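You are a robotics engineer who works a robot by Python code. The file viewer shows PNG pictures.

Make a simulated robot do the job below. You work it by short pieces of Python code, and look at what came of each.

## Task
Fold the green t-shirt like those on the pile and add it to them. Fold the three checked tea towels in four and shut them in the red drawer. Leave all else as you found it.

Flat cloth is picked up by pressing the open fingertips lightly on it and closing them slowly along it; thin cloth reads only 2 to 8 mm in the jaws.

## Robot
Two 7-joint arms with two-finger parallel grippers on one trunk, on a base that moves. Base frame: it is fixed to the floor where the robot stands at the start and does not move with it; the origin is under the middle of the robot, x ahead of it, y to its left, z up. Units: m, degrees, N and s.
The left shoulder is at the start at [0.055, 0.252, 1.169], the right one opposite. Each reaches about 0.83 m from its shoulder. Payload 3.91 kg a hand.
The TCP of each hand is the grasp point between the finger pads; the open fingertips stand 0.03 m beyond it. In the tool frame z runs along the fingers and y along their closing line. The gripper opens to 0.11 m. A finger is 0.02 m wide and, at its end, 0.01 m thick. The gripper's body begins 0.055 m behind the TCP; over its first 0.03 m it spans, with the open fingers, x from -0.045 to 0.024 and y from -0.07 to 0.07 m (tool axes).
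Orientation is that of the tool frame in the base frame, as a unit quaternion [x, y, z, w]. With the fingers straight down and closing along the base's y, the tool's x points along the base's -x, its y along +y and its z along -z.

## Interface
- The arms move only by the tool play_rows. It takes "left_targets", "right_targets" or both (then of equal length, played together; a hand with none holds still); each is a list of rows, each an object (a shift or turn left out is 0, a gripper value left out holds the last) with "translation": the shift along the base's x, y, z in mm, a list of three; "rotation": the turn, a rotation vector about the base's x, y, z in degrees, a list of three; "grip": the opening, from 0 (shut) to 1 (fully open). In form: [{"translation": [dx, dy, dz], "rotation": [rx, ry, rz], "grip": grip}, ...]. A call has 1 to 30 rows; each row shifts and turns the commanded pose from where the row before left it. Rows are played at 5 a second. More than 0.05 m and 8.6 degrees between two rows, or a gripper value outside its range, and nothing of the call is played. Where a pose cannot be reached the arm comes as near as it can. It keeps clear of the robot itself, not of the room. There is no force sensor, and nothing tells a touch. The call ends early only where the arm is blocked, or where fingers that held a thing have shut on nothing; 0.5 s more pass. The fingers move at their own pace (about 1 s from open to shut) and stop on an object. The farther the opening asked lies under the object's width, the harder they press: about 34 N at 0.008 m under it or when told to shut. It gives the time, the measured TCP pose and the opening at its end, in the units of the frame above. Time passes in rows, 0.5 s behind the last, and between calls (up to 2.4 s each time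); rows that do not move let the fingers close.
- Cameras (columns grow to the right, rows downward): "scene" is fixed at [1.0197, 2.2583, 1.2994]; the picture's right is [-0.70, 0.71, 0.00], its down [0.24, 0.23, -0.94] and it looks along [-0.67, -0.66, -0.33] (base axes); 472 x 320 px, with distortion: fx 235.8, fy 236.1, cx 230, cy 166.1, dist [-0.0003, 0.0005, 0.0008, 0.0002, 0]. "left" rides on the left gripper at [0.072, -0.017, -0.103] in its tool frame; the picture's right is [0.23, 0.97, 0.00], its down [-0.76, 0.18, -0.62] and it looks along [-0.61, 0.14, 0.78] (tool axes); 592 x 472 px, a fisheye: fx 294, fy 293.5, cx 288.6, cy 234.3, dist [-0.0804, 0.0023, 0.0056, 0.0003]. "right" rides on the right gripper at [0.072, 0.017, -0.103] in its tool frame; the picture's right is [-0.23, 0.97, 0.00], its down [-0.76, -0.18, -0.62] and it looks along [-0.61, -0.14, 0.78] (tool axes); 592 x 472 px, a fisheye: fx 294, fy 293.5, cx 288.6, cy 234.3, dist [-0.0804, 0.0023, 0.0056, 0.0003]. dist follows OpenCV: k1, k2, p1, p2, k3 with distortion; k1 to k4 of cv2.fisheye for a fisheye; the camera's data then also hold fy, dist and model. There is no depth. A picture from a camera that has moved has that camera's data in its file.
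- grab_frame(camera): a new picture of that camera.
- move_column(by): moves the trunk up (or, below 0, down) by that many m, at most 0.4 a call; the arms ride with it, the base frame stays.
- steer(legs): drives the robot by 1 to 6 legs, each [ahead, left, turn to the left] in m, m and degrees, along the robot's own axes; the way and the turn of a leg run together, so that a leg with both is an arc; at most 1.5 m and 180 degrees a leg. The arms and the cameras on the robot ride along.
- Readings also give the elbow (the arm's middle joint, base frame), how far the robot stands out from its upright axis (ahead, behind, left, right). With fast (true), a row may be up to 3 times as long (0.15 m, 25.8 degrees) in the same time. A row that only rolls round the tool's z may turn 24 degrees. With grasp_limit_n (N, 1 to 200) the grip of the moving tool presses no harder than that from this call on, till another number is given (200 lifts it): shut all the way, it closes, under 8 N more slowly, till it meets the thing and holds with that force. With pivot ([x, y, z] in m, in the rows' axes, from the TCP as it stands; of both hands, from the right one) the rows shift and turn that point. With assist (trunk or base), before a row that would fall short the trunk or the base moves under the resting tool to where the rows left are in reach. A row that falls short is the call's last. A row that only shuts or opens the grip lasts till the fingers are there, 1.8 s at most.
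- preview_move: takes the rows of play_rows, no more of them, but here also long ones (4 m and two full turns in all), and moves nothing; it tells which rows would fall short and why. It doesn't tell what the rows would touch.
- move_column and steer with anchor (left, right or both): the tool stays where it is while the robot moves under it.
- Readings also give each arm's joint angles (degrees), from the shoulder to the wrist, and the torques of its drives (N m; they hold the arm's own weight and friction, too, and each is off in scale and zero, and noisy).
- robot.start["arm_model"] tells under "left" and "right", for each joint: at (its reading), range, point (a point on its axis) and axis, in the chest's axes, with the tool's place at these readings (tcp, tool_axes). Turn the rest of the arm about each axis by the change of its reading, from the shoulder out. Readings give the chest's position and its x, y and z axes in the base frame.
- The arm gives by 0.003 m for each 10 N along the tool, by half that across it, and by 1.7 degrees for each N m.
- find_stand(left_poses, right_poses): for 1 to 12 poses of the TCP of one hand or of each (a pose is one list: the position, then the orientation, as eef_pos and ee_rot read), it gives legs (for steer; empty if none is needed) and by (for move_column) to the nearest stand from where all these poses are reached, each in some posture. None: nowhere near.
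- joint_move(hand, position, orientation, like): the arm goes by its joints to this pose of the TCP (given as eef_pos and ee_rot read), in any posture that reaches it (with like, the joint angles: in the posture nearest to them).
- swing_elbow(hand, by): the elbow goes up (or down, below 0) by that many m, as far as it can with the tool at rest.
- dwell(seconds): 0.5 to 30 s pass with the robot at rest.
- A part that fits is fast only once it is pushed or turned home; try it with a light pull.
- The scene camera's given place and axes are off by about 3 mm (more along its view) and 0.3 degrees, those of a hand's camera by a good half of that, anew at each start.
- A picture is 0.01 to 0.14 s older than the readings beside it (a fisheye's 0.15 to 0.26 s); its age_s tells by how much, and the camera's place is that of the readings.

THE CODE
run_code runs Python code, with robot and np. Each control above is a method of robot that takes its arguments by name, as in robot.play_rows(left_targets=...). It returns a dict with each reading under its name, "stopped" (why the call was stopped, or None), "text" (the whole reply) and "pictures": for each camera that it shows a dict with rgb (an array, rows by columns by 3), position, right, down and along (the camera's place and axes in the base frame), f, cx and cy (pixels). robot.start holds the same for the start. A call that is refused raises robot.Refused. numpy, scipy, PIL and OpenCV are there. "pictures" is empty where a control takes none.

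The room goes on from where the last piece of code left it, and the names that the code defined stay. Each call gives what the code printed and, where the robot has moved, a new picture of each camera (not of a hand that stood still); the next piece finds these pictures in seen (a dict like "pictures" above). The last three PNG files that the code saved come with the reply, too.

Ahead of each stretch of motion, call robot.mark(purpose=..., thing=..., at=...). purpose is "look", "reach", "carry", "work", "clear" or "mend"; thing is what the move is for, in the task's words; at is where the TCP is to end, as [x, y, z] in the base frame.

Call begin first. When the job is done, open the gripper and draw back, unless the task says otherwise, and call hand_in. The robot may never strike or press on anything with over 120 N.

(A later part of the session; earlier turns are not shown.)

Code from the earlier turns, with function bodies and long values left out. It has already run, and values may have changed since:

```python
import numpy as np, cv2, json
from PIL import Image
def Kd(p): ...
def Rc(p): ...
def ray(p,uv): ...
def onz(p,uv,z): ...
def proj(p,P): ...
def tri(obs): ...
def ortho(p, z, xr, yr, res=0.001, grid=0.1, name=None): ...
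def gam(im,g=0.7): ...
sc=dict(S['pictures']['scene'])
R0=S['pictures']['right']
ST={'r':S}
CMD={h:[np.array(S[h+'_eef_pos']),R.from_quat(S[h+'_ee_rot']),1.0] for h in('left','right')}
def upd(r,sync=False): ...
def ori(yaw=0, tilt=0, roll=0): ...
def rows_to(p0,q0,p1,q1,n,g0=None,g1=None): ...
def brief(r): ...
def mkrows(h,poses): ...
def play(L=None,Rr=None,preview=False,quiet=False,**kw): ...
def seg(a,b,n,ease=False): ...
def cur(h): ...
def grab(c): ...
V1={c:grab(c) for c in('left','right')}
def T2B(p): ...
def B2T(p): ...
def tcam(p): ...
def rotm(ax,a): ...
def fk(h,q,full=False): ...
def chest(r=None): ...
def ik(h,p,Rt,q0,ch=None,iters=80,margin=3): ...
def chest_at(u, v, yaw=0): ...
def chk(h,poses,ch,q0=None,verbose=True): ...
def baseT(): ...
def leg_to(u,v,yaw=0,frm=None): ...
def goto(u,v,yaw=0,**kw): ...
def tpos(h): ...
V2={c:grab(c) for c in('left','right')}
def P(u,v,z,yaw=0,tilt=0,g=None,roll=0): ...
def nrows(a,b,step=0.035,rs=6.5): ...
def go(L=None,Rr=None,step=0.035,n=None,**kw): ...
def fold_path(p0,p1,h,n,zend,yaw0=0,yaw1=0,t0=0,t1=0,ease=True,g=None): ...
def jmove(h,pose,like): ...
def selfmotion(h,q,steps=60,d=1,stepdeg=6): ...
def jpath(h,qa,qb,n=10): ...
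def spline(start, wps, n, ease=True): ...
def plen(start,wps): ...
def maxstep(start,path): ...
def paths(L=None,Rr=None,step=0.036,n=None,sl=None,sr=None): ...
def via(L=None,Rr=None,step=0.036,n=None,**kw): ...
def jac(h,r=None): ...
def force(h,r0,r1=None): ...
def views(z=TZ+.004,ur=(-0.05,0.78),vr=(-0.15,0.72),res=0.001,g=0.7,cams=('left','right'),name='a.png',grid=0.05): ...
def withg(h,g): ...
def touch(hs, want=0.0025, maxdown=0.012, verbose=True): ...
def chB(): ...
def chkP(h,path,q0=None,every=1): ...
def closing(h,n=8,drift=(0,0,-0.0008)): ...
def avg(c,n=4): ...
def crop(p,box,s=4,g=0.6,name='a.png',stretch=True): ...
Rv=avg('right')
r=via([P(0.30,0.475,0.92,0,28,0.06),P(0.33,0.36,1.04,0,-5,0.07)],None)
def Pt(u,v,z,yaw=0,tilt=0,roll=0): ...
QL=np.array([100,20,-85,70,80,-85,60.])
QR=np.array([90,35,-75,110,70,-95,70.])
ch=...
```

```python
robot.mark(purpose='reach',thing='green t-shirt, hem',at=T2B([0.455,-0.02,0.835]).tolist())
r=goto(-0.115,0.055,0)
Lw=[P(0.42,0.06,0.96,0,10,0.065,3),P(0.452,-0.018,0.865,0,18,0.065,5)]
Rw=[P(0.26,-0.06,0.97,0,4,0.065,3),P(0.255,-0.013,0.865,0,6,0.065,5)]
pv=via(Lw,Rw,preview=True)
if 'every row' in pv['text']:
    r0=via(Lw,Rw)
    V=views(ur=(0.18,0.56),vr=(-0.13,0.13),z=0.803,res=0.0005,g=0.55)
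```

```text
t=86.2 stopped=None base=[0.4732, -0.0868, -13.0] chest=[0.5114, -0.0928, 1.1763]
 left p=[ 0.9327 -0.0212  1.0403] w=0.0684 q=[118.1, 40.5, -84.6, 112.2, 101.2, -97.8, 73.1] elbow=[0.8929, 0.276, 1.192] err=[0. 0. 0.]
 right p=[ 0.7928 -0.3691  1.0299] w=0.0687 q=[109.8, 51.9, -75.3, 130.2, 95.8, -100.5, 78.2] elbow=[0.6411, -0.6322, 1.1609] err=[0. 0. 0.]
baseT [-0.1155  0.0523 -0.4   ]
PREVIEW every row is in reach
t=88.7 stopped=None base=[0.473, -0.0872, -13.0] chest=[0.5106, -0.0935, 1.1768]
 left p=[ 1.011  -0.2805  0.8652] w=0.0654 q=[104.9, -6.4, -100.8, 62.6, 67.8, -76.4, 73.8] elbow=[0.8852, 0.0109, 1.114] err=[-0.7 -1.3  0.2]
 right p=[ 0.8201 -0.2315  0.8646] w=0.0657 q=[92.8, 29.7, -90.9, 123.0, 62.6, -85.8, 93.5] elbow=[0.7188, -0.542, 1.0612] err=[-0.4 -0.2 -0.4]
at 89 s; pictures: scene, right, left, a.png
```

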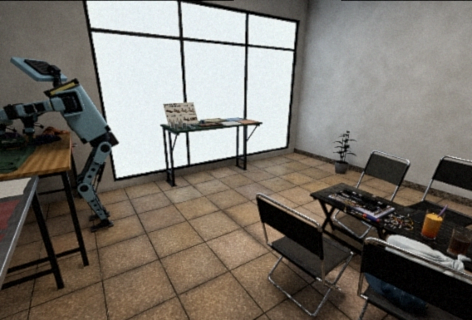

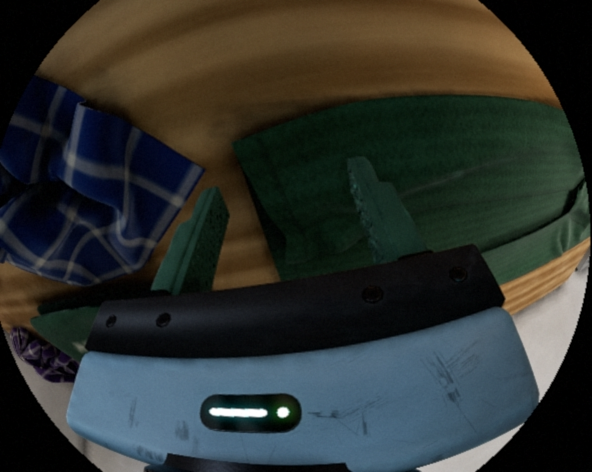

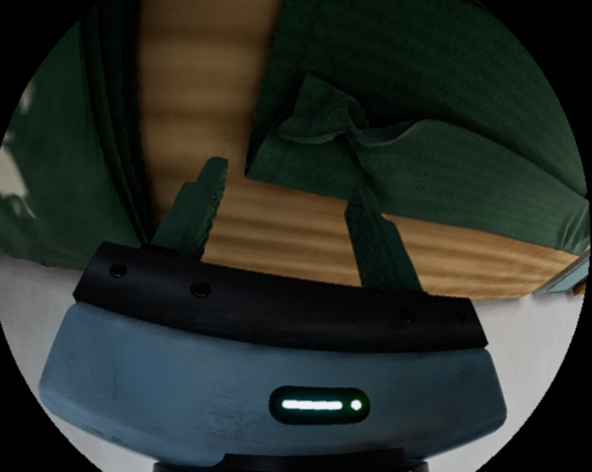

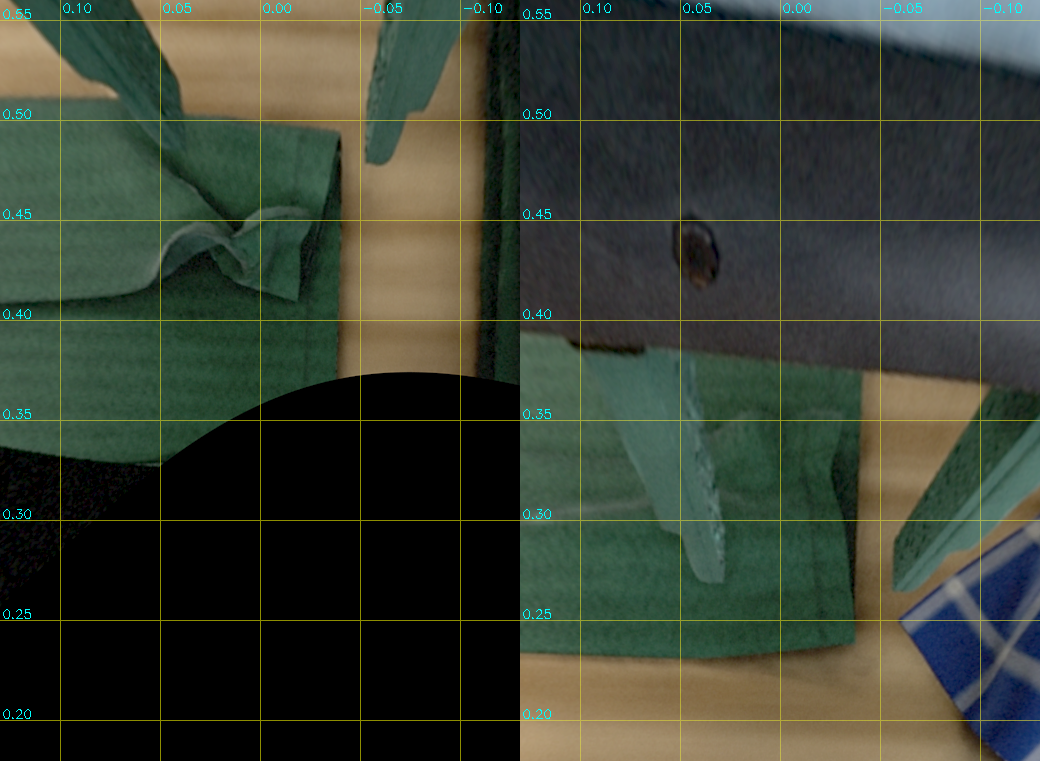

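```python
r=via([P(0.459,-0.016,0.831,0,18,None,5)],[P(0.259,-0.013,0.832,0,6,None,5)],n=4,quiet=True)
touch(['left','right'])
zl,zr=CMD['left'][0][2],CMD['right'][0][2]
robot.mark(purpose='work',thing='green t-shirt, pinch hem',at=T2B([0.459,0.0,0.83]).tolist())
n=8
Lp=[P(0.459,-0.016+0.016*i/n,zl-0.0008*i/n,0,18,0.065*(1-i/n),5+8*(i/n)**1.5) for i in range(1,n+1)]
Rp=[P(0.259,-0.013+0.016*i/n,zr-0.0008*i/n,0,6,0.065*(1-i/n),5+8*(i/n)**1.5) for i in range(1,n+1)]
r=play(Lp+[Lp[-1]],Rp+[Rp[-1]])
a=crop(avg('left',2),(150,60,450,300),3,name=None);b=crop(avg('right',2),(150,60,450,300),3,name=None);Image.fromarray(np.hstack([a,b])).save('a.png')
```

```text
{'left': (0.8317, np.float64(0.7)), 'right': (0.835, np.float64(3.0))}
{'left': (0.8303, np.float64(3.3)), 'right': (0.8349, np.float64(2.9))}
t=92.2 stopped=None base=[0.473, -0.0872, -13.0] chest=[0.5101, -0.0941, 1.1756]
 left p=[ 1.0208 -0.265   0.8298] w=0.0060 q=[101.7, -10.3, -104.1, 54.3, 64.9, -79.0, 69.9] elbow=[0.8709, -0.008, 1.0941] err=[-1.6 -1.9  3.6]
 right p=[ 0.8265 -0.2187  0.8339] w=0.0072 q=[88.4, 31.4, -91.5, 120.8, 57.6, -75.7, 91.2] elbow=[0.704, -0.548, 1.0389] err=[-1.4 -2.1  2.7]
at 92 s; pictures: scene, right, left, a.png
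```

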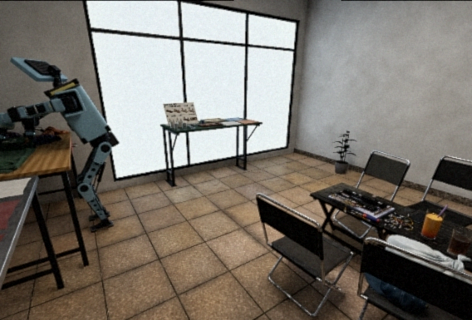

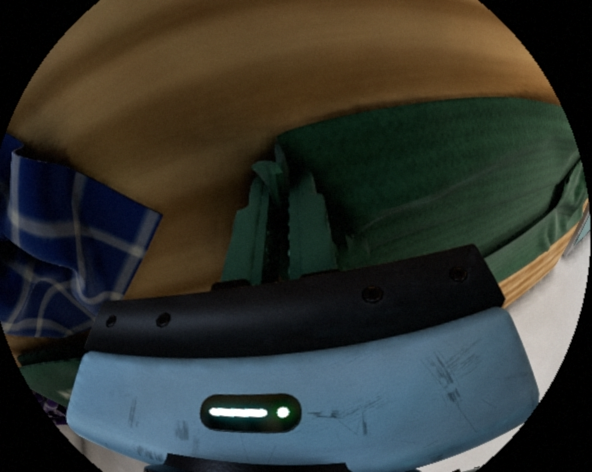

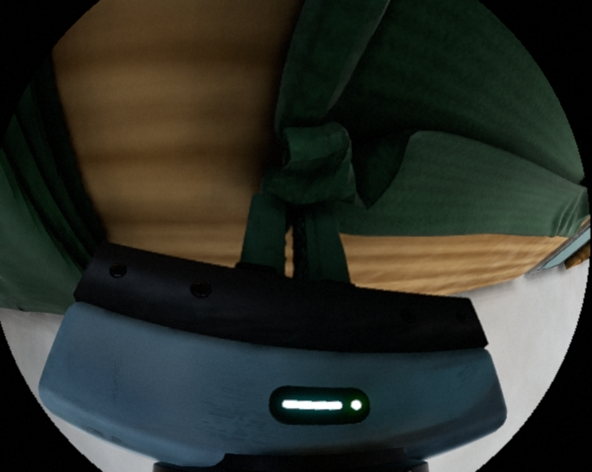

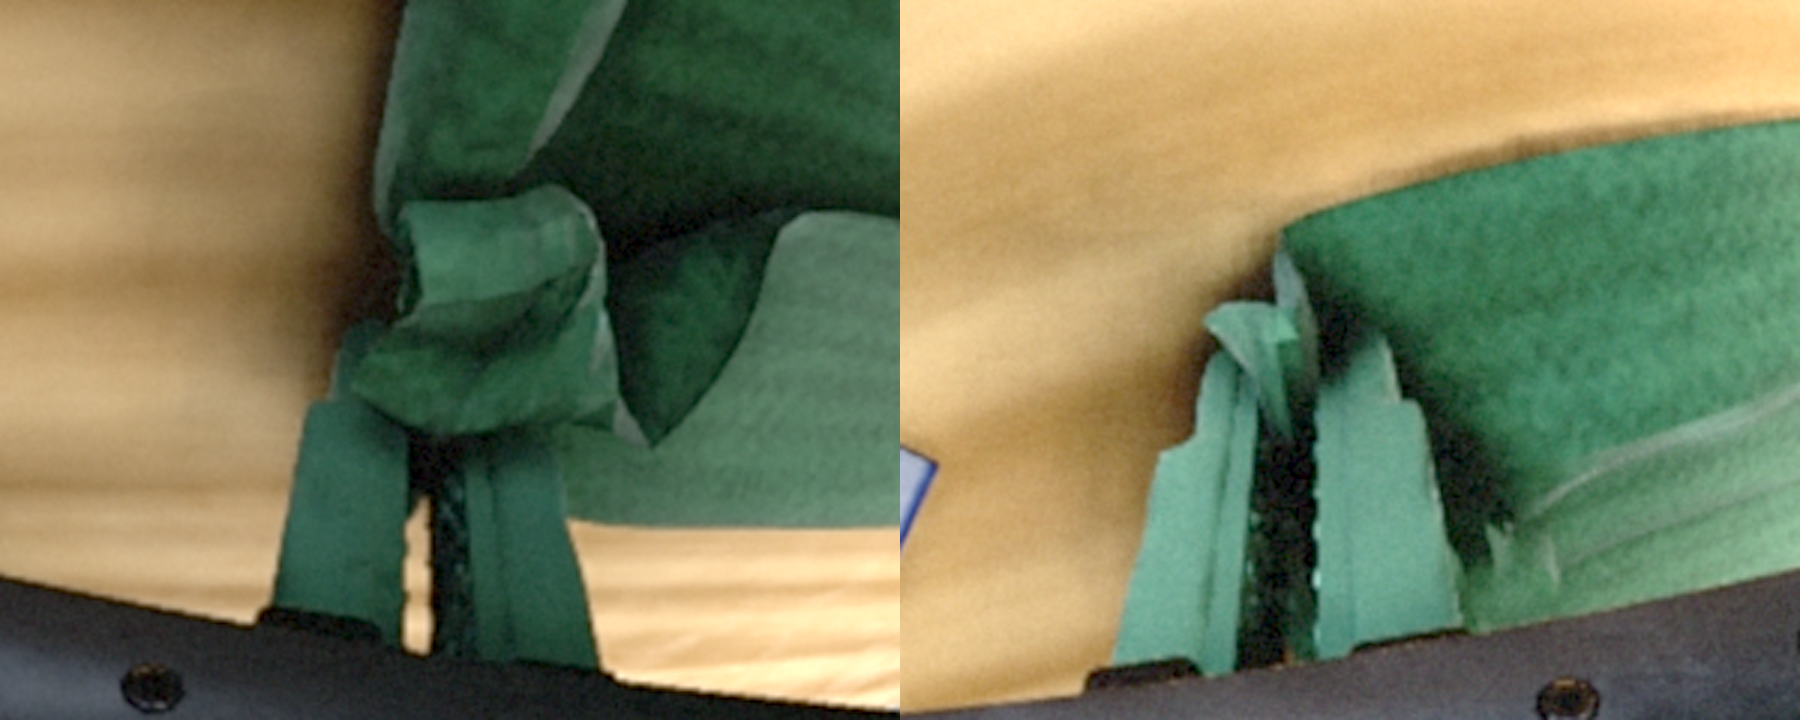

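```python
robot.mark(purpose='work',thing='green t-shirt, fold in half',at=T2B([0.47,0.59,0.86]).tolist())
Lw=[P(0.461,0.02,0.90,0,18,None,10),P(0.476,0.09,0.995,0,18,None,0)]
Rw=[P(0.261,0.023,0.90,0,6,None,10),P(0.275,0.093,0.998,0,6,None,0)]
r=via(Lw,Rw,step=0.028)
if r['left_width']>0.003 and r['right_width']>0.003 and not r['stopped']:
    r=goto(-0.125,0.485,0)
    print(tpos('left'),tpos('right'))
V=views(ur=(0.1,0.62),vr=(0.05,0.72),z=0.808)
```

```text
t=94.1 stopped=None base=[0.473, -0.0872, -13.0] chest=[0.5106, -0.0938, 1.1769]
 left p=[ 1.0578 -0.1794  0.9954] w=0.0057 q=[115.7, 15.0, -92.0, 82.3, 75.6, -82.2, 68.7] elbow=[0.918, 0.1311, 1.1811] err=[-0.9 -0.4  0.4]
 right p=[ 0.8619 -0.132   0.9983] w=0.0072 q=[107.9, 7.1, -81.5, 107.1, 81.0, -100.0, 97.9] elbow=[0.794, -0.4289, 1.141] err=[-1.3  0.2  0.3]
t=101.7 stopped=stopped in leg 1: the robot was blocked (the scanner: something stands in the base's way); the commanded pose is now the measured one base=[0.5378, 0.237, -12.9] chest=[0.5765, 0.231, 1.1769]
 left p=[1.1241 0.1447 0.9956] w=0.0057 q=[115.7, 14.9, -92.0, 82.2, 75.5, -82.2, 68.7] elbow=[0.9839, 0.455, 1.1811] err=[0. 0. 0.]
 right p=[0.9276 0.1921 0.9979] w=0.0072 q=[107.8, 7.2, -81.6, 107.2, 80.9, -99.9, 97.8] elbow=[0.86, -0.105, 1.1399] err=[0. 0. 0.]
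baseT [-0.1231  0.3824 -0.3   ]
clock: 101.7
left_eef_pos: [1.1241, 0.1447, 0.9956]
left_ee_rot: [0.11, 0.982, -0.017, 0.156]
left_width: 0.0057
left_joint angles: [115.7, 14.9, -92.0, 82.2, 75.5, -82.2, 68.7]
left_joint torques: [19.29, -1.37, 8.13, 0.47, -0.56, 0.23, -0.17]
left_elbow: [0.9839, 0.455, 1.1811]
right_eef_pos: [0.9276, 0.1921, 0.9979]
right_ee_rot: [0.108, 0.993, -0.006, 0.051]
right_width: 0.0072
right_joint angles: [107.8, 7.2, -81.6, 107.2, 80.9, -99.9, 97.8]
right_joint torques: [17.01, -0.4, 8.74, 1.42, -0.01, -0.12, -0.07]
right_elbow: [0.86, -0.105, 1.1399]
trunk travel left (down, up): [-0.43, 0.085]
robot x, y, heading: [0.5378, 0.237, -12.9]
stands out: [0.62, 0.28, 0.37, 0.32]
chest position: [0.5765, 0.231, 1.1769]
chest axes: [[0.8941, -0.2042, -0.3986], [0.2227, 0.9749, 0.0], [0.3886, -0.0888, 0.9171]]
stopped in leg 1: the robot was blocked (the scanner: something stands in the base's way); the commanded pose is now the measured one
[0.4692 0.4202 0.9956] [0.2671 0.4236 0.9979]
at 102 s; pictures: scene, right, left, a.png
```

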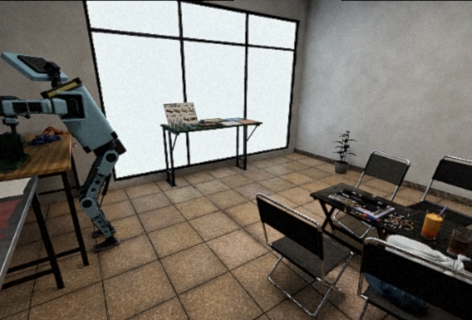

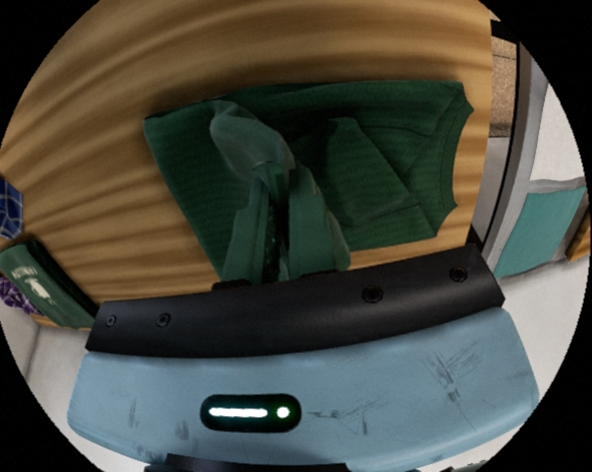

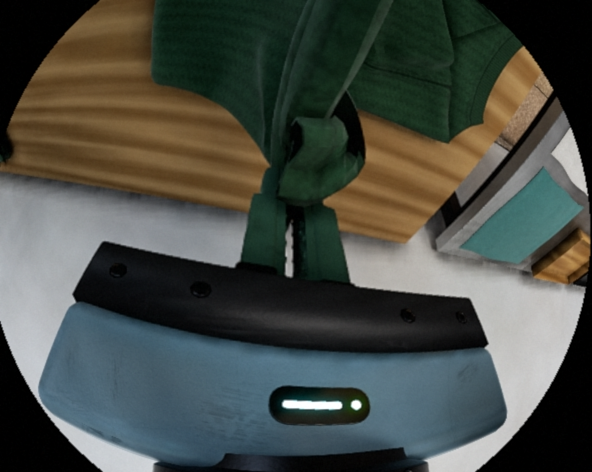

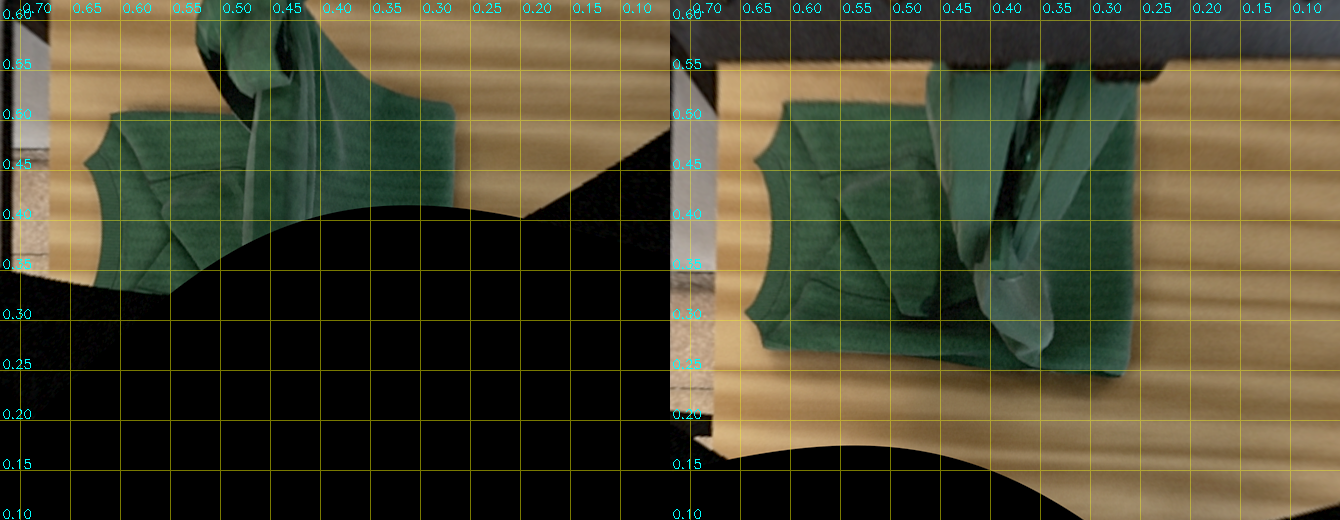

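```python
for roll,tr_ in((-25,12),(-15,15),(-10,20)):
    Lw=[P(0.474,0.52,0.955,0,18,None,roll*0.6),P(0.478,0.59,0.865,0,18,None,roll)]
    Rw=[P(0.274,0.525,0.957,0,tr_,None,roll*0.6),P(0.280,0.597,0.867,0,tr_,None,roll)]
    print(roll,tr_); pv=via(Lw,Rw,preview=True)
```

```text
-25 12
PREVIEW right hand would fall short: row 4, 5, 6, 7 (row 4: the arm would meet the robot's body; short by 0.029 m and 4.0 degrees; no clear posture reaches the last pose from here; it does with the base 0.141 m ahead and 0.141 to the left; with assist the robot looks for a place from which the rows are in reach)
-15 15
PREVIEW right hand would fall short: row 4, 5, 6, 7 (row 4: the arm would meet the robot's body; short by 0.009 m and 1.0 degrees; no clear posture reaches the last pose from here; it does with the base 0.0 m ahead and 0.1 to the left; it does with the tool turned by [29.0, -4.0, 8.0] degrees about the base axes; with assist the robot looks for a place from which the rows are in reach)
-10 20
PREVIEW right hand would fall short: row 5, 6, 7 (row 5: the arm would meet the robot's body; short by 0.038 m and 1.0 degrees; no clear posture reaches the last pose from here; it does with the base 0.071 m ahead and 0.071 to the left; it does with the tool turned by [24.0, 17.0, 3.0] degrees about the base axes; with assist the robot looks for a place from which the rows are in reach)
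at 102 s; pictures: scene
```

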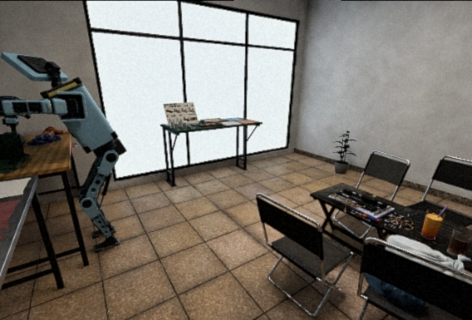

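```python
QL=np.array(ST['r']['left_joint angles']);QR=np.array(ST['r']['right_joint angles'])
for bu,bv,yaw in((-0.123,0.382,15),(-0.125,0.39,20),(-0.13,0.40,24)):
    ch=chest_at(bu,bv,yaw); print(yaw)
    chk('left',[Pt(0.472,0.47,0.985,0,22,-8),Pt(0.478,0.59,0.865,0,20,-20),Pt(0.478,0.64,0.9,0,20,-20)],ch,QL)
    chk('right',[Pt(0.27,0.475,0.987,0,8,-8),Pt(0.28,0.597,0.867,0,10,-20),Pt(0.28,0.645,0.9,0,10,-20)],ch,QR)
Lw=[P(0.472,0.47,0.985,0,22,None,-8)];Rw=[P(0.27,0.475,0.987,0,8,None,-8)]
pv=via(Lw,Rw,preview=True)
```

```text
15
left [0.472 0.47  0.985] [112.   4. -89.  71.  75. -71.  57.] e=0.0mm 0.0deg elbow [0.19 0.72 1.16]
left [0.478 0.59  0.865] [ 98.  19. -87.  68.  82. -55.  37.] e=0.0mm 0.0deg elbow [0.15 0.8  1.08]
left [0.478 0.64  0.9  ] [100.  25. -85.  70.  86. -58.  32.] e=0.1mm 0.0deg elbow [0.13 0.83 1.1 ]
right [0.27  0.475 0.987] [ 108.   12.  -84.  108.   82. -106.  110.] e=0.1mm 0.0deg elbow [0.33 0.21 1.14]
right [0.28  0.597 0.867] [ 101.  -17.  -98.   63.   73. -102.   95.] e=0.2mm 0.0deg elbow [0.25 0.36 1.1 ]
right [0.28  0.645 0.9  ] [  96.  -20.  -84.   59.   61. -109.   91.] e=26.0mm 2.9deg elbow [0.24 0.37 1.08]
20
left [0.472 0.47  0.985] [112.  -6. -89.  62.  76. -70.  51.] e=0.1mm 0.0deg elbow [0.17 0.7  1.16]
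left [0.478 0.59  0.865] [ 97.   9. -86.  59.  83. -56.  31.] e=0.0mm 0.0deg elbow [0.14 0.78 1.08]
left [0.478 0.64  0.9  ] [100.  14. -84.  61.  86. -59.  27.] e=0.1mm 0.0deg elbow [0.13 0.81 1.1 ]
right [0.27  0.475 0.987] [ 108.   19.  -83.  114.   83. -107.  114.] e=0.0mm 0.0deg elbow [0.35 0.21 1.14]
right [0.28  0.597 0.867] [ 101.   -9.  -97.   72.   73. -103.  100.] e=0.1mm 0.0deg elbow [0.28 0.36 1.09]
right [0.28  0.645 0.9  ] [ 104.  -18.  -95.   58.   75. -105.   94.] e=0.0mm 0.0deg elbow [0.25 0.4  1.11]
24
left [0.472 0.47  0.985] [111. -15. -88.  51.  77. -69.  45.] e=0.1mm 0.0deg elbow [0.15 0.68 1.16]
left [0.478 0.59  0.865] [ 97.  -1. -85.  48.  84. -57.  25.] e=0.1mm 0.0deg elbow [0.13 0.75 1.08]
left [0.478 0.64  0.9  ] [100.   5. -83.  51.  87. -61.  22.] e=0.2mm 0.0deg elbow [0.12 0.79 1.1 ]
right [0.27  0.475 0.987] [ 107.   26.  -83.  119.   84. -107.  116.] e=0.0mm 0.0deg elbow [0.36 0.22 1.14]
right [0.28  0.597 0.867] [ 100.   -1.  -96.   79.   74. -104.  104.] e=0.1mm 0.0deg elbow [0.3  0.36 1.09]
right [0.28  0.645 0.9  ] [ 103.  -10.  -93.   67.   75. -106.   99.] e=0.2mm 0.0deg elbow [0.28 0.4  1.11]
PREVIEW every row is in reach
at 102 s; pictures: scene
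```

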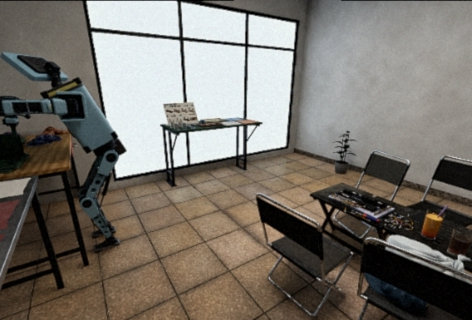

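```python
Lw=[P(0.472,0.48,0.98,0,22,None,-8)];Rw=[P(0.27,0.485,0.982,0,8,None,-8)]
r=via(Lw,Rw,step=0.025,quiet=True)
r=goto(-0.125,0.39,22,anchor='both')
Lw=[P(0.476,0.545,0.925,0,20,None,-15),P(0.479,0.585,0.862,0,20,None,-22)]
Rw=[P(0.277,0.552,0.927,0,10,None,-15),P(0.282,0.594,0.864,0,10,None,-22)]
pv=via(Lw,Rw,preview=True)
if 'every row' in pv['text']:
    r=via(Lw,Rw,step=0.025)
    V=views(ur=(0.15,0.6),vr=(0.2,0.72),z=0.812)
```

```text
t=106.5 stopped=None base=[0.5403, 0.2458, 9.3] chest=[0.576, 0.2531, 1.1777]
 left p=[1.1391 0.1993 0.9795] w=0.0057 q=[110.4, -7.7, -88.1, 59.6, 75.3, -69.9, 48.6] elbow=[0.8869, 0.4828, 1.1539] err=[0. 0. 0.]
 right p=[0.9434 0.2493 0.9815] w=0.0069 q=[110.7, 19.7, -87.6, 114.4, 84.5, -103.1, 115.4] elbow=[0.9661, -0.0249, 1.1559] err=[0. 0. 0.]
baseT [-0.1226  0.3915 21.9   ]
PREVIEW right hand would fall short: row 4, 5 (row 4: the arm would meet the other arm; short by 0.021 m and 2.0 degrees; another posture of the arm reaches the last pose; with assist the robot looks for a place from which the rows are in reach)
at 106 s; pictures: scene, right, left
```

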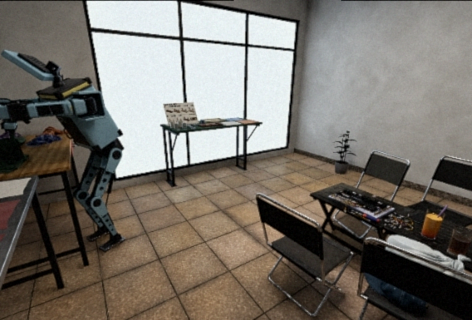

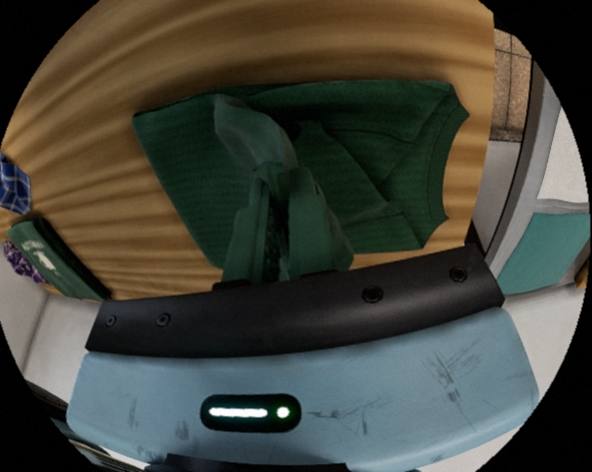

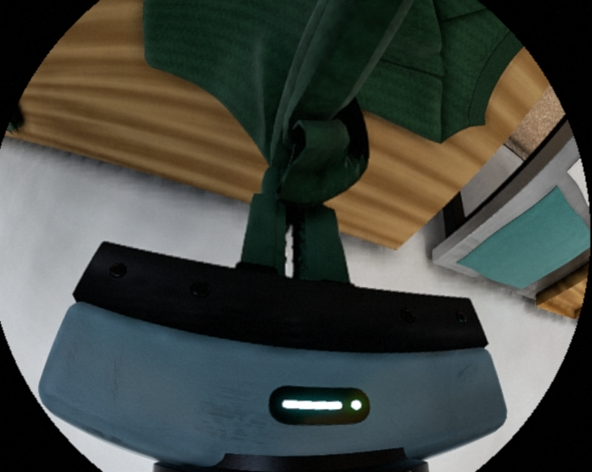

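```python
for tl_,rl,tr_,rr_ in((10,-25,15,-18),(8,-28,18,-12),(12,-25,20,-10)):
    Lw=[P(0.476,0.545,0.925,0,(22+tl_)/2,None,rl*0.7),P(0.481,0.588,0.862,0,tl_,None,rl)]
    Rw=[P(0.275,0.552,0.927,0,(8+tr_)/2,None,rr_*0.7),P(0.278,0.592,0.864,0,tr_,None,rr_)]
    print(tl_,rl,tr_,rr_); pv=via(Lw,Rw,preview=True)
```

```text
10 -25 15 -18
PREVIEW every row is in reach
8 -28 18 -12
PREVIEW every row is in reach
12 -25 20 -10
PREVIEW every row is in reach
at 107 s; pictures: scene
```

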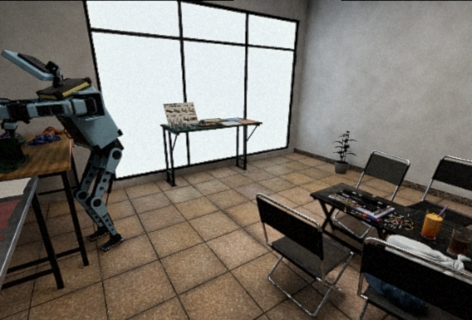

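```python
Lw=[P(0.476,0.545,0.925,0,16,None,-18),P(0.481,0.588,0.862,0,10,None,-26)]
Rw=[P(0.275,0.552,0.927,0,11,None,-13),P(0.279,0.593,0.864,0,15,None,-18)]
r=via(Lw,Rw,step=0.025)
V=views(ur=(0.15,0.6),vr=(0.2,0.72),z=0.812,g=0.55)
```

```text
t=109.0 stopped=None base=[0.5402, 0.2457, 9.3] chest=[0.5756, 0.2528, 1.1783]
 left p=[1.1721 0.3056 0.8625] w=0.0057 q=[97.7, -2.6, -83.2, 34.7, 98.8, -65.3, 10.9] elbow=[0.877, 0.511, 1.0841] err=[-0.1 -0.3  0.5]
 right p=[0.9764 0.3549 0.8639] w=0.0069 q=[104.6, -6.1, -103.2, 79.1, 75.0, -98.0, 106.7] elbow=[0.943, 0.1221, 1.1139] err=[ 0.3  0.  -0.1]
at 109 s; pictures: scene, right, left, a.png
```

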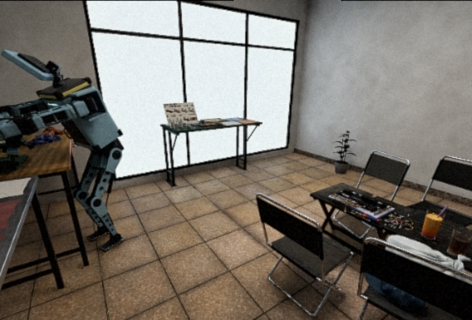

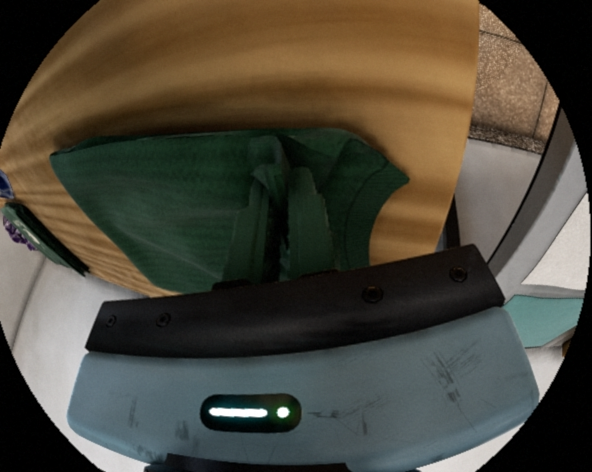

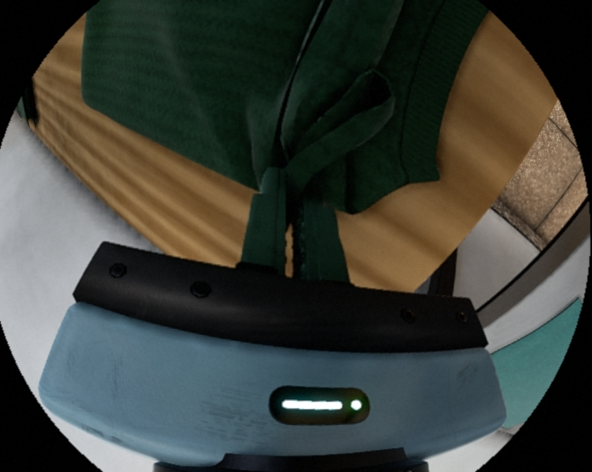

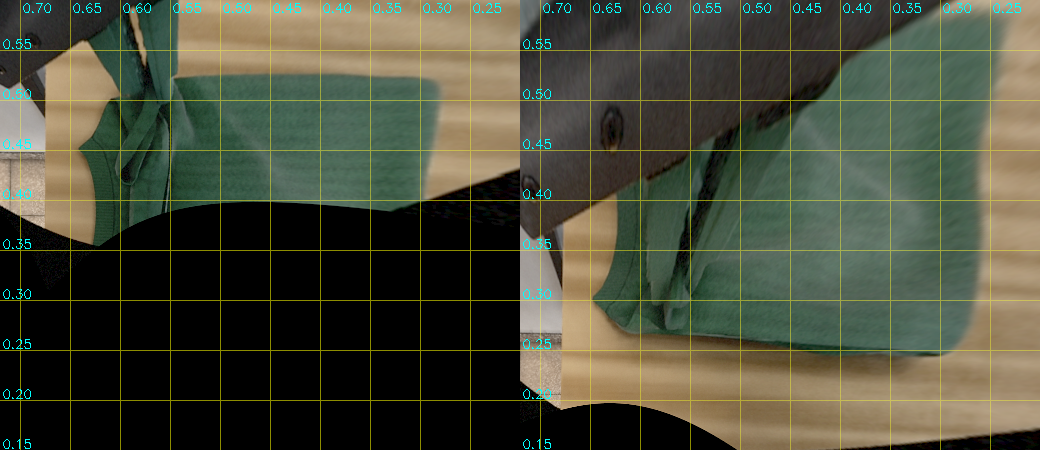

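```python
Lw=[P(0.481,0.63,0.864,0,10,0.04,-22),P(0.47,0.635,0.93,0,10,0.06,-12),P(0.45,0.53,1.02,0,5,0.08,0)]
Rw=[P(0.279,0.63,0.866,0,15,0.04,-14),P(0.27,0.63,0.93,0,13,0.06,-8),P(0.25,0.47,1.02,0,5,0.08,0)]
pv=via(Lw,Rw,preview=True)
if 'every row' in pv['text']:
    robot.mark(purpose='clear',thing='green t-shirt, hem',at=T2B([0.45,0.53,1.02]).tolist())
    r=play([withg('left',0.035)],[withg('right',0.035)],quiet=True)
    r=via(Lw,Rw,step=0.03)
    V=views(ur=(0.15,0.6),vr=(0.2,0.72),z=0.815,g=0.55)
```

```text
PREVIEW every row is in reach
t=113.5 stopped=None base=[0.5402, 0.2457, 9.3] chest=[0.5764, 0.2527, 1.1773]
 left p=[1.1296 0.2552 1.0198] w=0.0807 q=[123.6, -11.3, -102.9, 46.1, 104.8, -82.5, 34.2] elbow=[0.882, 0.4619, 1.219] err=[ 0.3 -0.9 -0.2]
 right p=[0.9205 0.2408 1.0206] w=0.0810 q=[113.8, 25.2, -82.7, 122.5, 89.6, -98.5, 118.6] elbow=[0.962, -0.0571, 1.1749] err=[-0.5 -0.3  0.6]
at 113 s; pictures: scene, right, left, a.png
```

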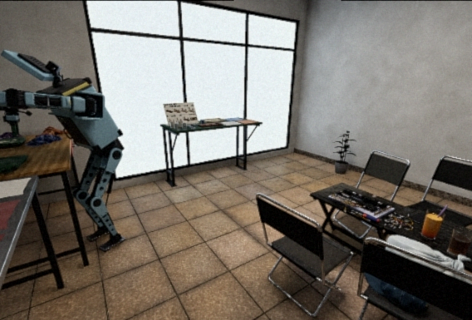

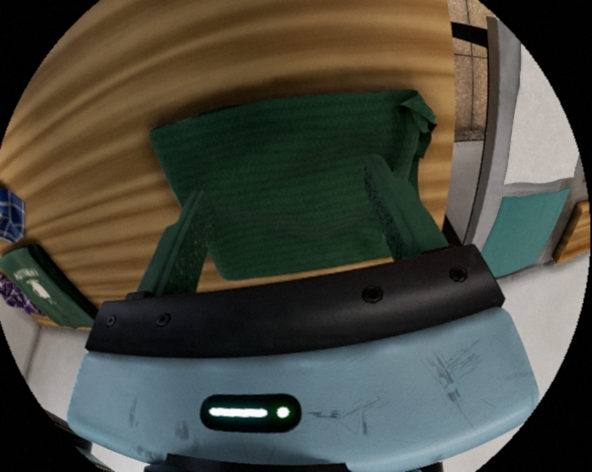

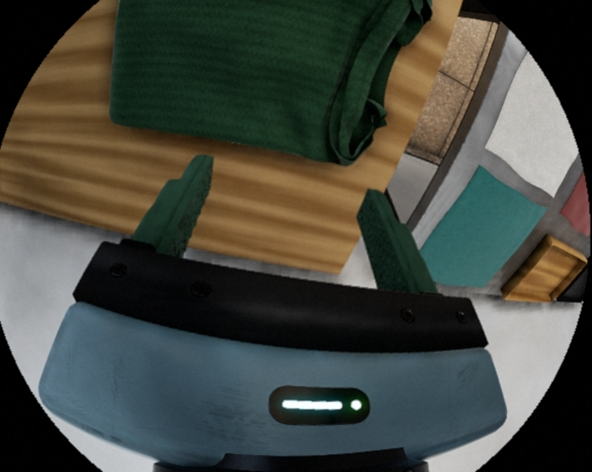

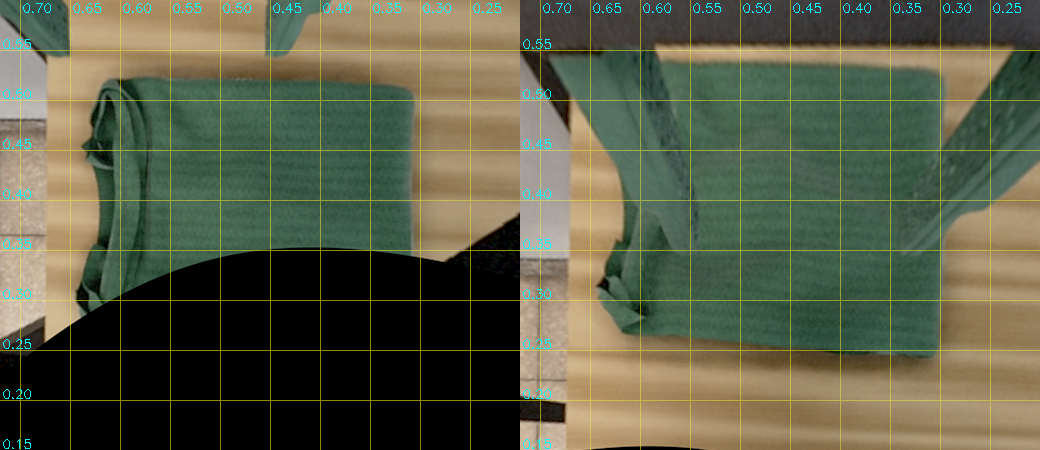

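```python
tsc=tcam(sc)
a=ortho(tsc,0.0,(-0.8,0.9),(-1.3,0.0),0.002,0.1)
b=ortho(tcam(R0),0.0,(-0.8,0.9),(-1.3,0.0),0.002,0.1)
Image.fromarray(gam(np.hstack([a,b]),0.6)).save('a.png')
a=crop(V2['right'],(60,140,260,300),4,1.0,name=None);b=crop(V1['left'],(0,100,200,260),4,1.0,name=None)
Image.fromarray(np.hstack([a,b])).save('b.png')
```

```text
at 113 s; pictures: a.png, b.png
```

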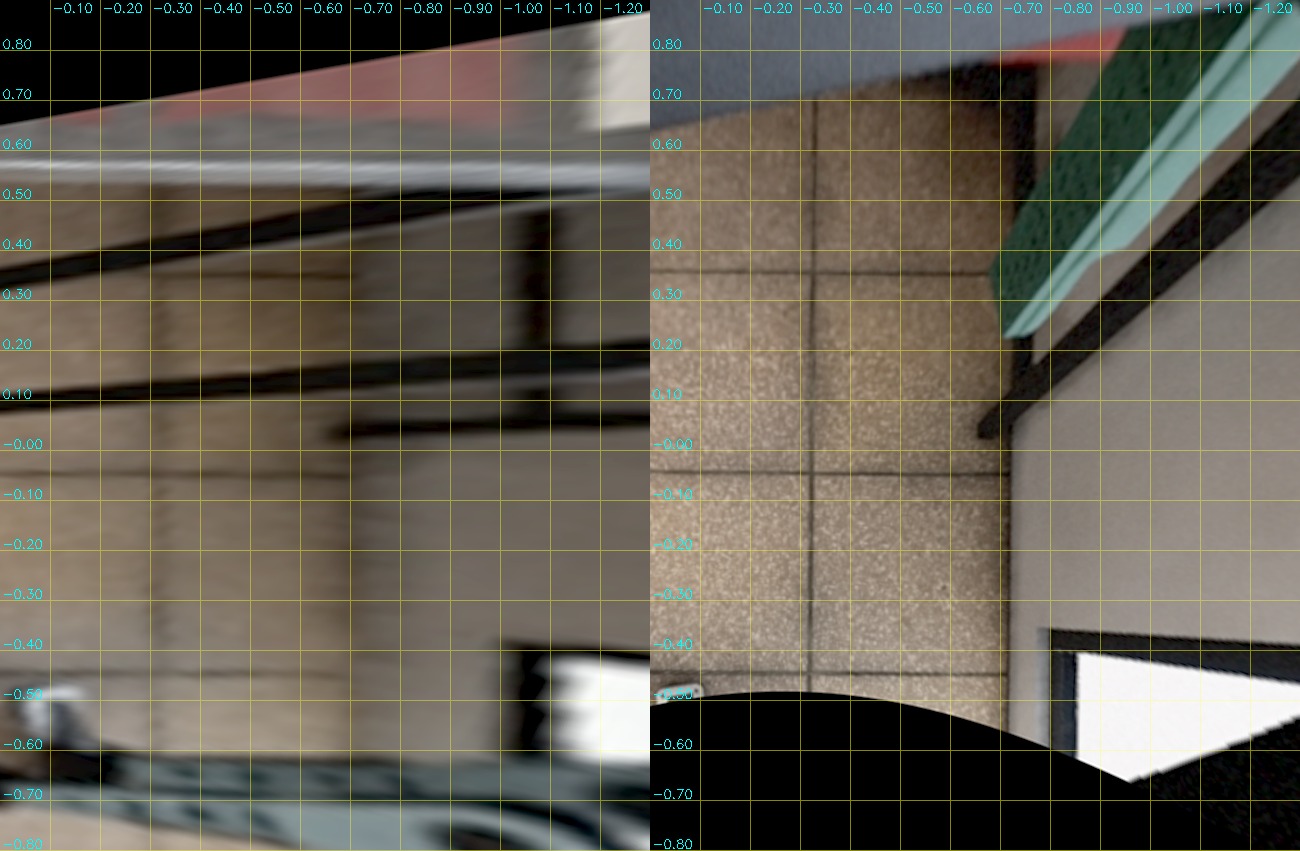

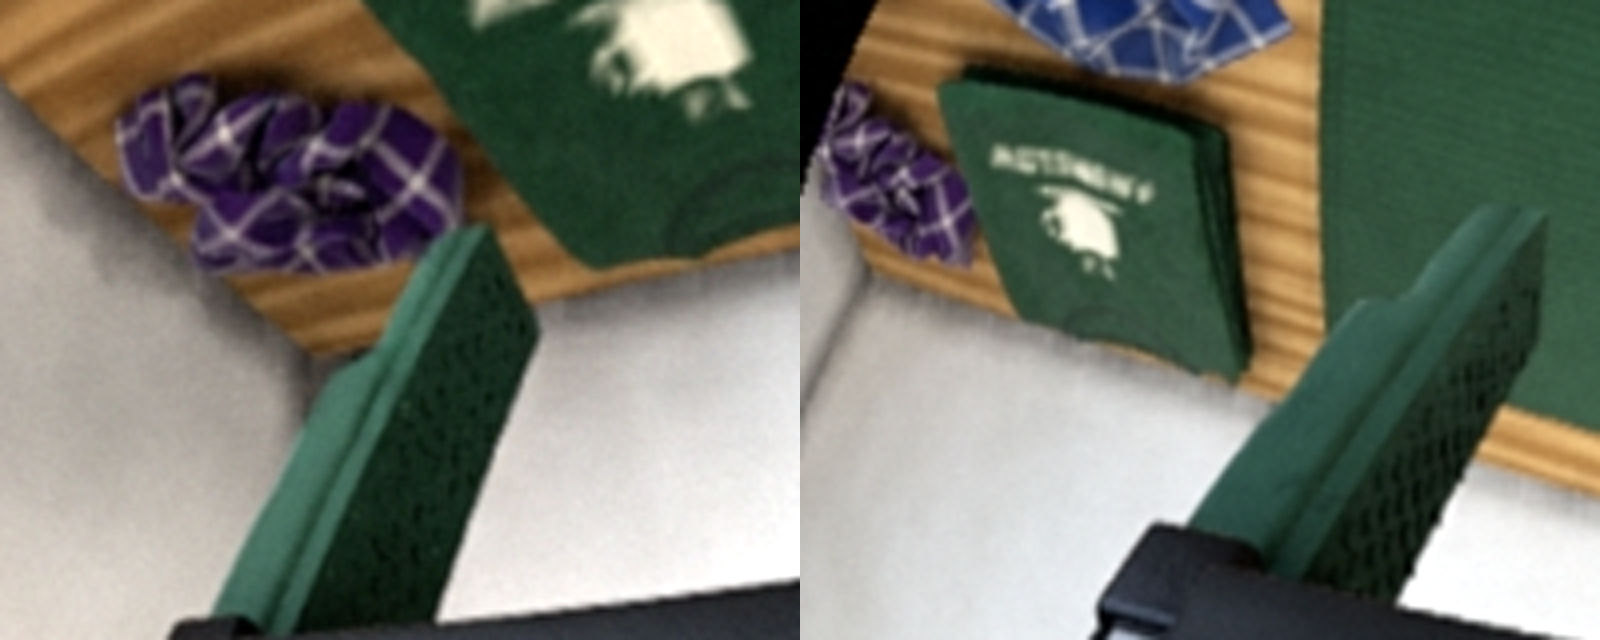

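```python
robot.mark(purpose='reach',thing='folded green t-shirt, crease',at=T2B([0.48,0.33,0.84]).tolist())
r=goto(-0.125,0.27,0)
print(tpos('left'),tpos('right'))
Lw=[P(0.49,0.27,0.95,-6,8,0.065,6),P(0.478,0.322,0.875,0,10,0.062,10)]
Rw=[P(0.29,0.29,0.95,-6,6,0.065,6),P(0.280,0.322,0.875,0,6,0.062,10)]
pv=via(Lw,Rw,preview=True)
if 'every row' in pv['text']:
    r0=via(Lw,Rw)
    V=views(ur=(0.2,0.58),vr=(0.22,0.48),z=0.81,res=0.0005,g=0.55)
```

```text
t=115.5 stopped=None base=[0.509, 0.1301, -12.6] chest=[0.5462, 0.1208, 1.1773]
 left p=[ 1.0613 -0.0814  1.0202] w=0.0807 q=[123.7, -11.2, -102.9, 46.2, 104.8, -82.5, 34.2] elbow=[0.9078, 0.2028, 1.22] err=[0. 0. 0.]
 right p=[ 0.862  -0.0177  1.0202] w=0.0810 q=[113.8, 25.2, -82.8, 122.4, 89.6, -98.4, 118.5] elbow=[0.7901, -0.309, 1.1748] err=[0. 0. 0.]
baseT [-0.1279  0.2718  0.    ]
[0.4573 0.1858 1.0202] [0.2489 0.2045 1.0202]
PREVIEW every row is in reach
t=117.3 stopped=None base=[0.5089, 0.1299, -12.6] chest=[0.546, 0.1211, 1.1775]
 left p=[1.1111 0.0475 0.8752] w=0.0636 q=[115.9, 2.9, -117.1, 63.0, 90.8, -70.8, 60.8] elbow=[0.9432, 0.28, 1.1701] err=[-0.1  0.5  0.2]
 right p=[0.9179 0.0903 0.8746] w=0.0609 q=[98.6, 11.5, -93.5, 103.9, 67.9, -77.8, 94.4] elbow=[0.814, -0.2351, 1.0829] err=[-0.1  0.1 -0.4]
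at 117 s; pictures: scene, right, left, a.png
```

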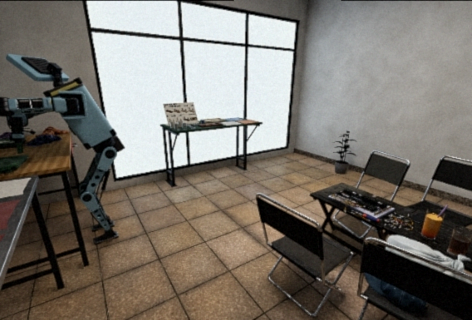

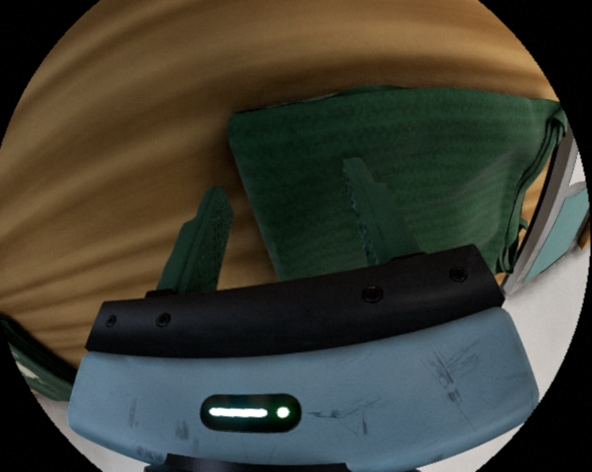

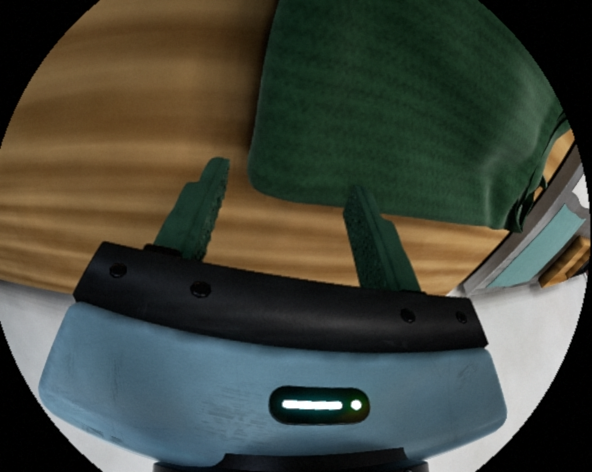

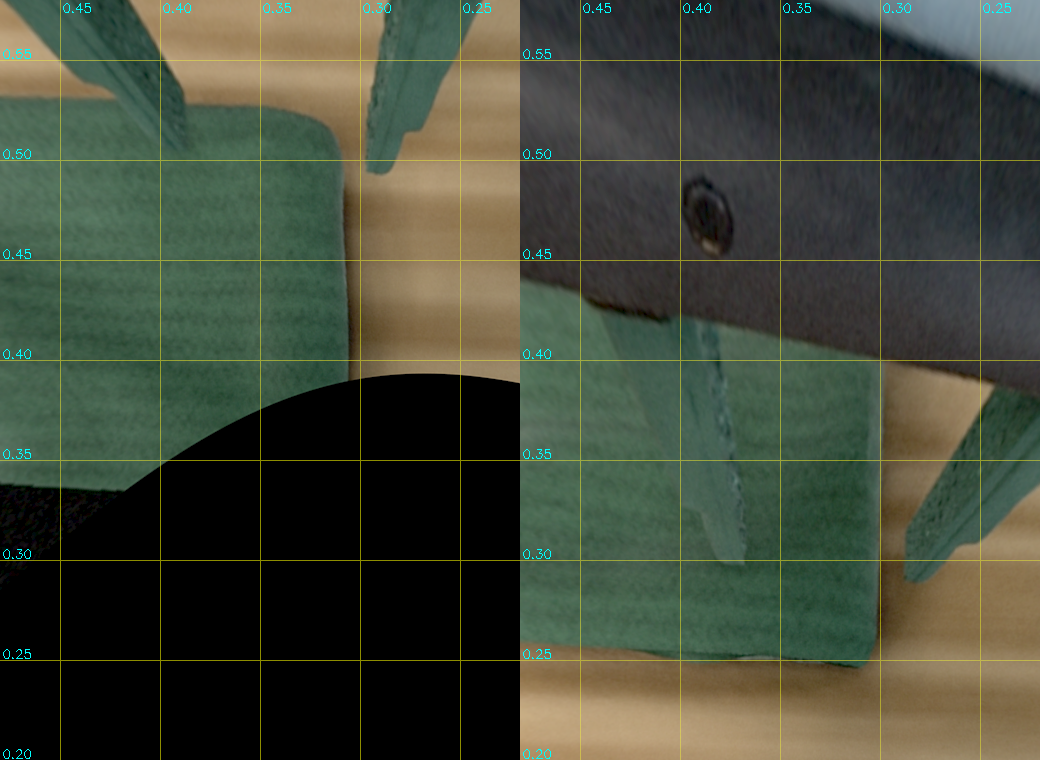

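```python
r=via([P(0.480,0.319,0.832,0,10,0.056,10)],[P(0.280,0.313,0.835,0,6,0.056,10)],n=4,quiet=True)
touch(['left','right'],want=0.003)
zl,zr=CMD['left'][0][2],CMD['right'][0][2]
robot.mark(purpose='carry',thing='folded green t-shirt',at=T2B([0.36,-0.16,0.88]).tolist())
n=8
Lp=[P(0.480,0.319+0.014*i/n,zl-0.003*i/n,0,10,0.056*(1-i/n),10+8*(i/n)**1.2) for i in range(1,n+1)]
Rp=[P(0.280,0.313+0.014*i/n,zr-0.003*i/n,0,6,0.056*(1-i/n),10+8*(i/n)**1.2) for i in range(1,n+1)]
r=play(Lp+[Lp[-1]],Rp+[Rp[-1]])
def both(box=(150,60,450,300),s=3,name='a.png'):
    a=crop(avg('left',2),box,s,name=None);b=crop(avg('right',2),box,s,name=None);Image.fromarray(np.hstack([a,b])).save(name)
both()
```

```text
{'left': (0.8327, np.float64(0.7)), 'right': (0.8376, np.float64(2.6))}
{'left': (0.8323, np.float64(4.3)), 'right': (0.8376, np.float64(2.6))}
t=121.4 stopped=None base=[0.5089, 0.1298, -12.6] chest=[0.5445, 0.1205, 1.1773]
 left p=[1.1147 0.0545 0.8304] w=0.0117 q=[110.9, -3.2, -122.1, 53.8, 88.2, -72.6, 59.1] elbow=[0.932, 0.248, 1.139] err=[-0.9 -2.8  5.4]
 right p=[0.9194 0.0938 0.8371] w=0.0084 q=[92.9, 14.9, -94.6, 103.8, 61.5, -67.5, 93.3] elbow=[0.7969, -0.2509, 1.052] err=[ 0.3 -1.2  5.1]
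at 121 s; pictures: scene, right, left, a.png
```

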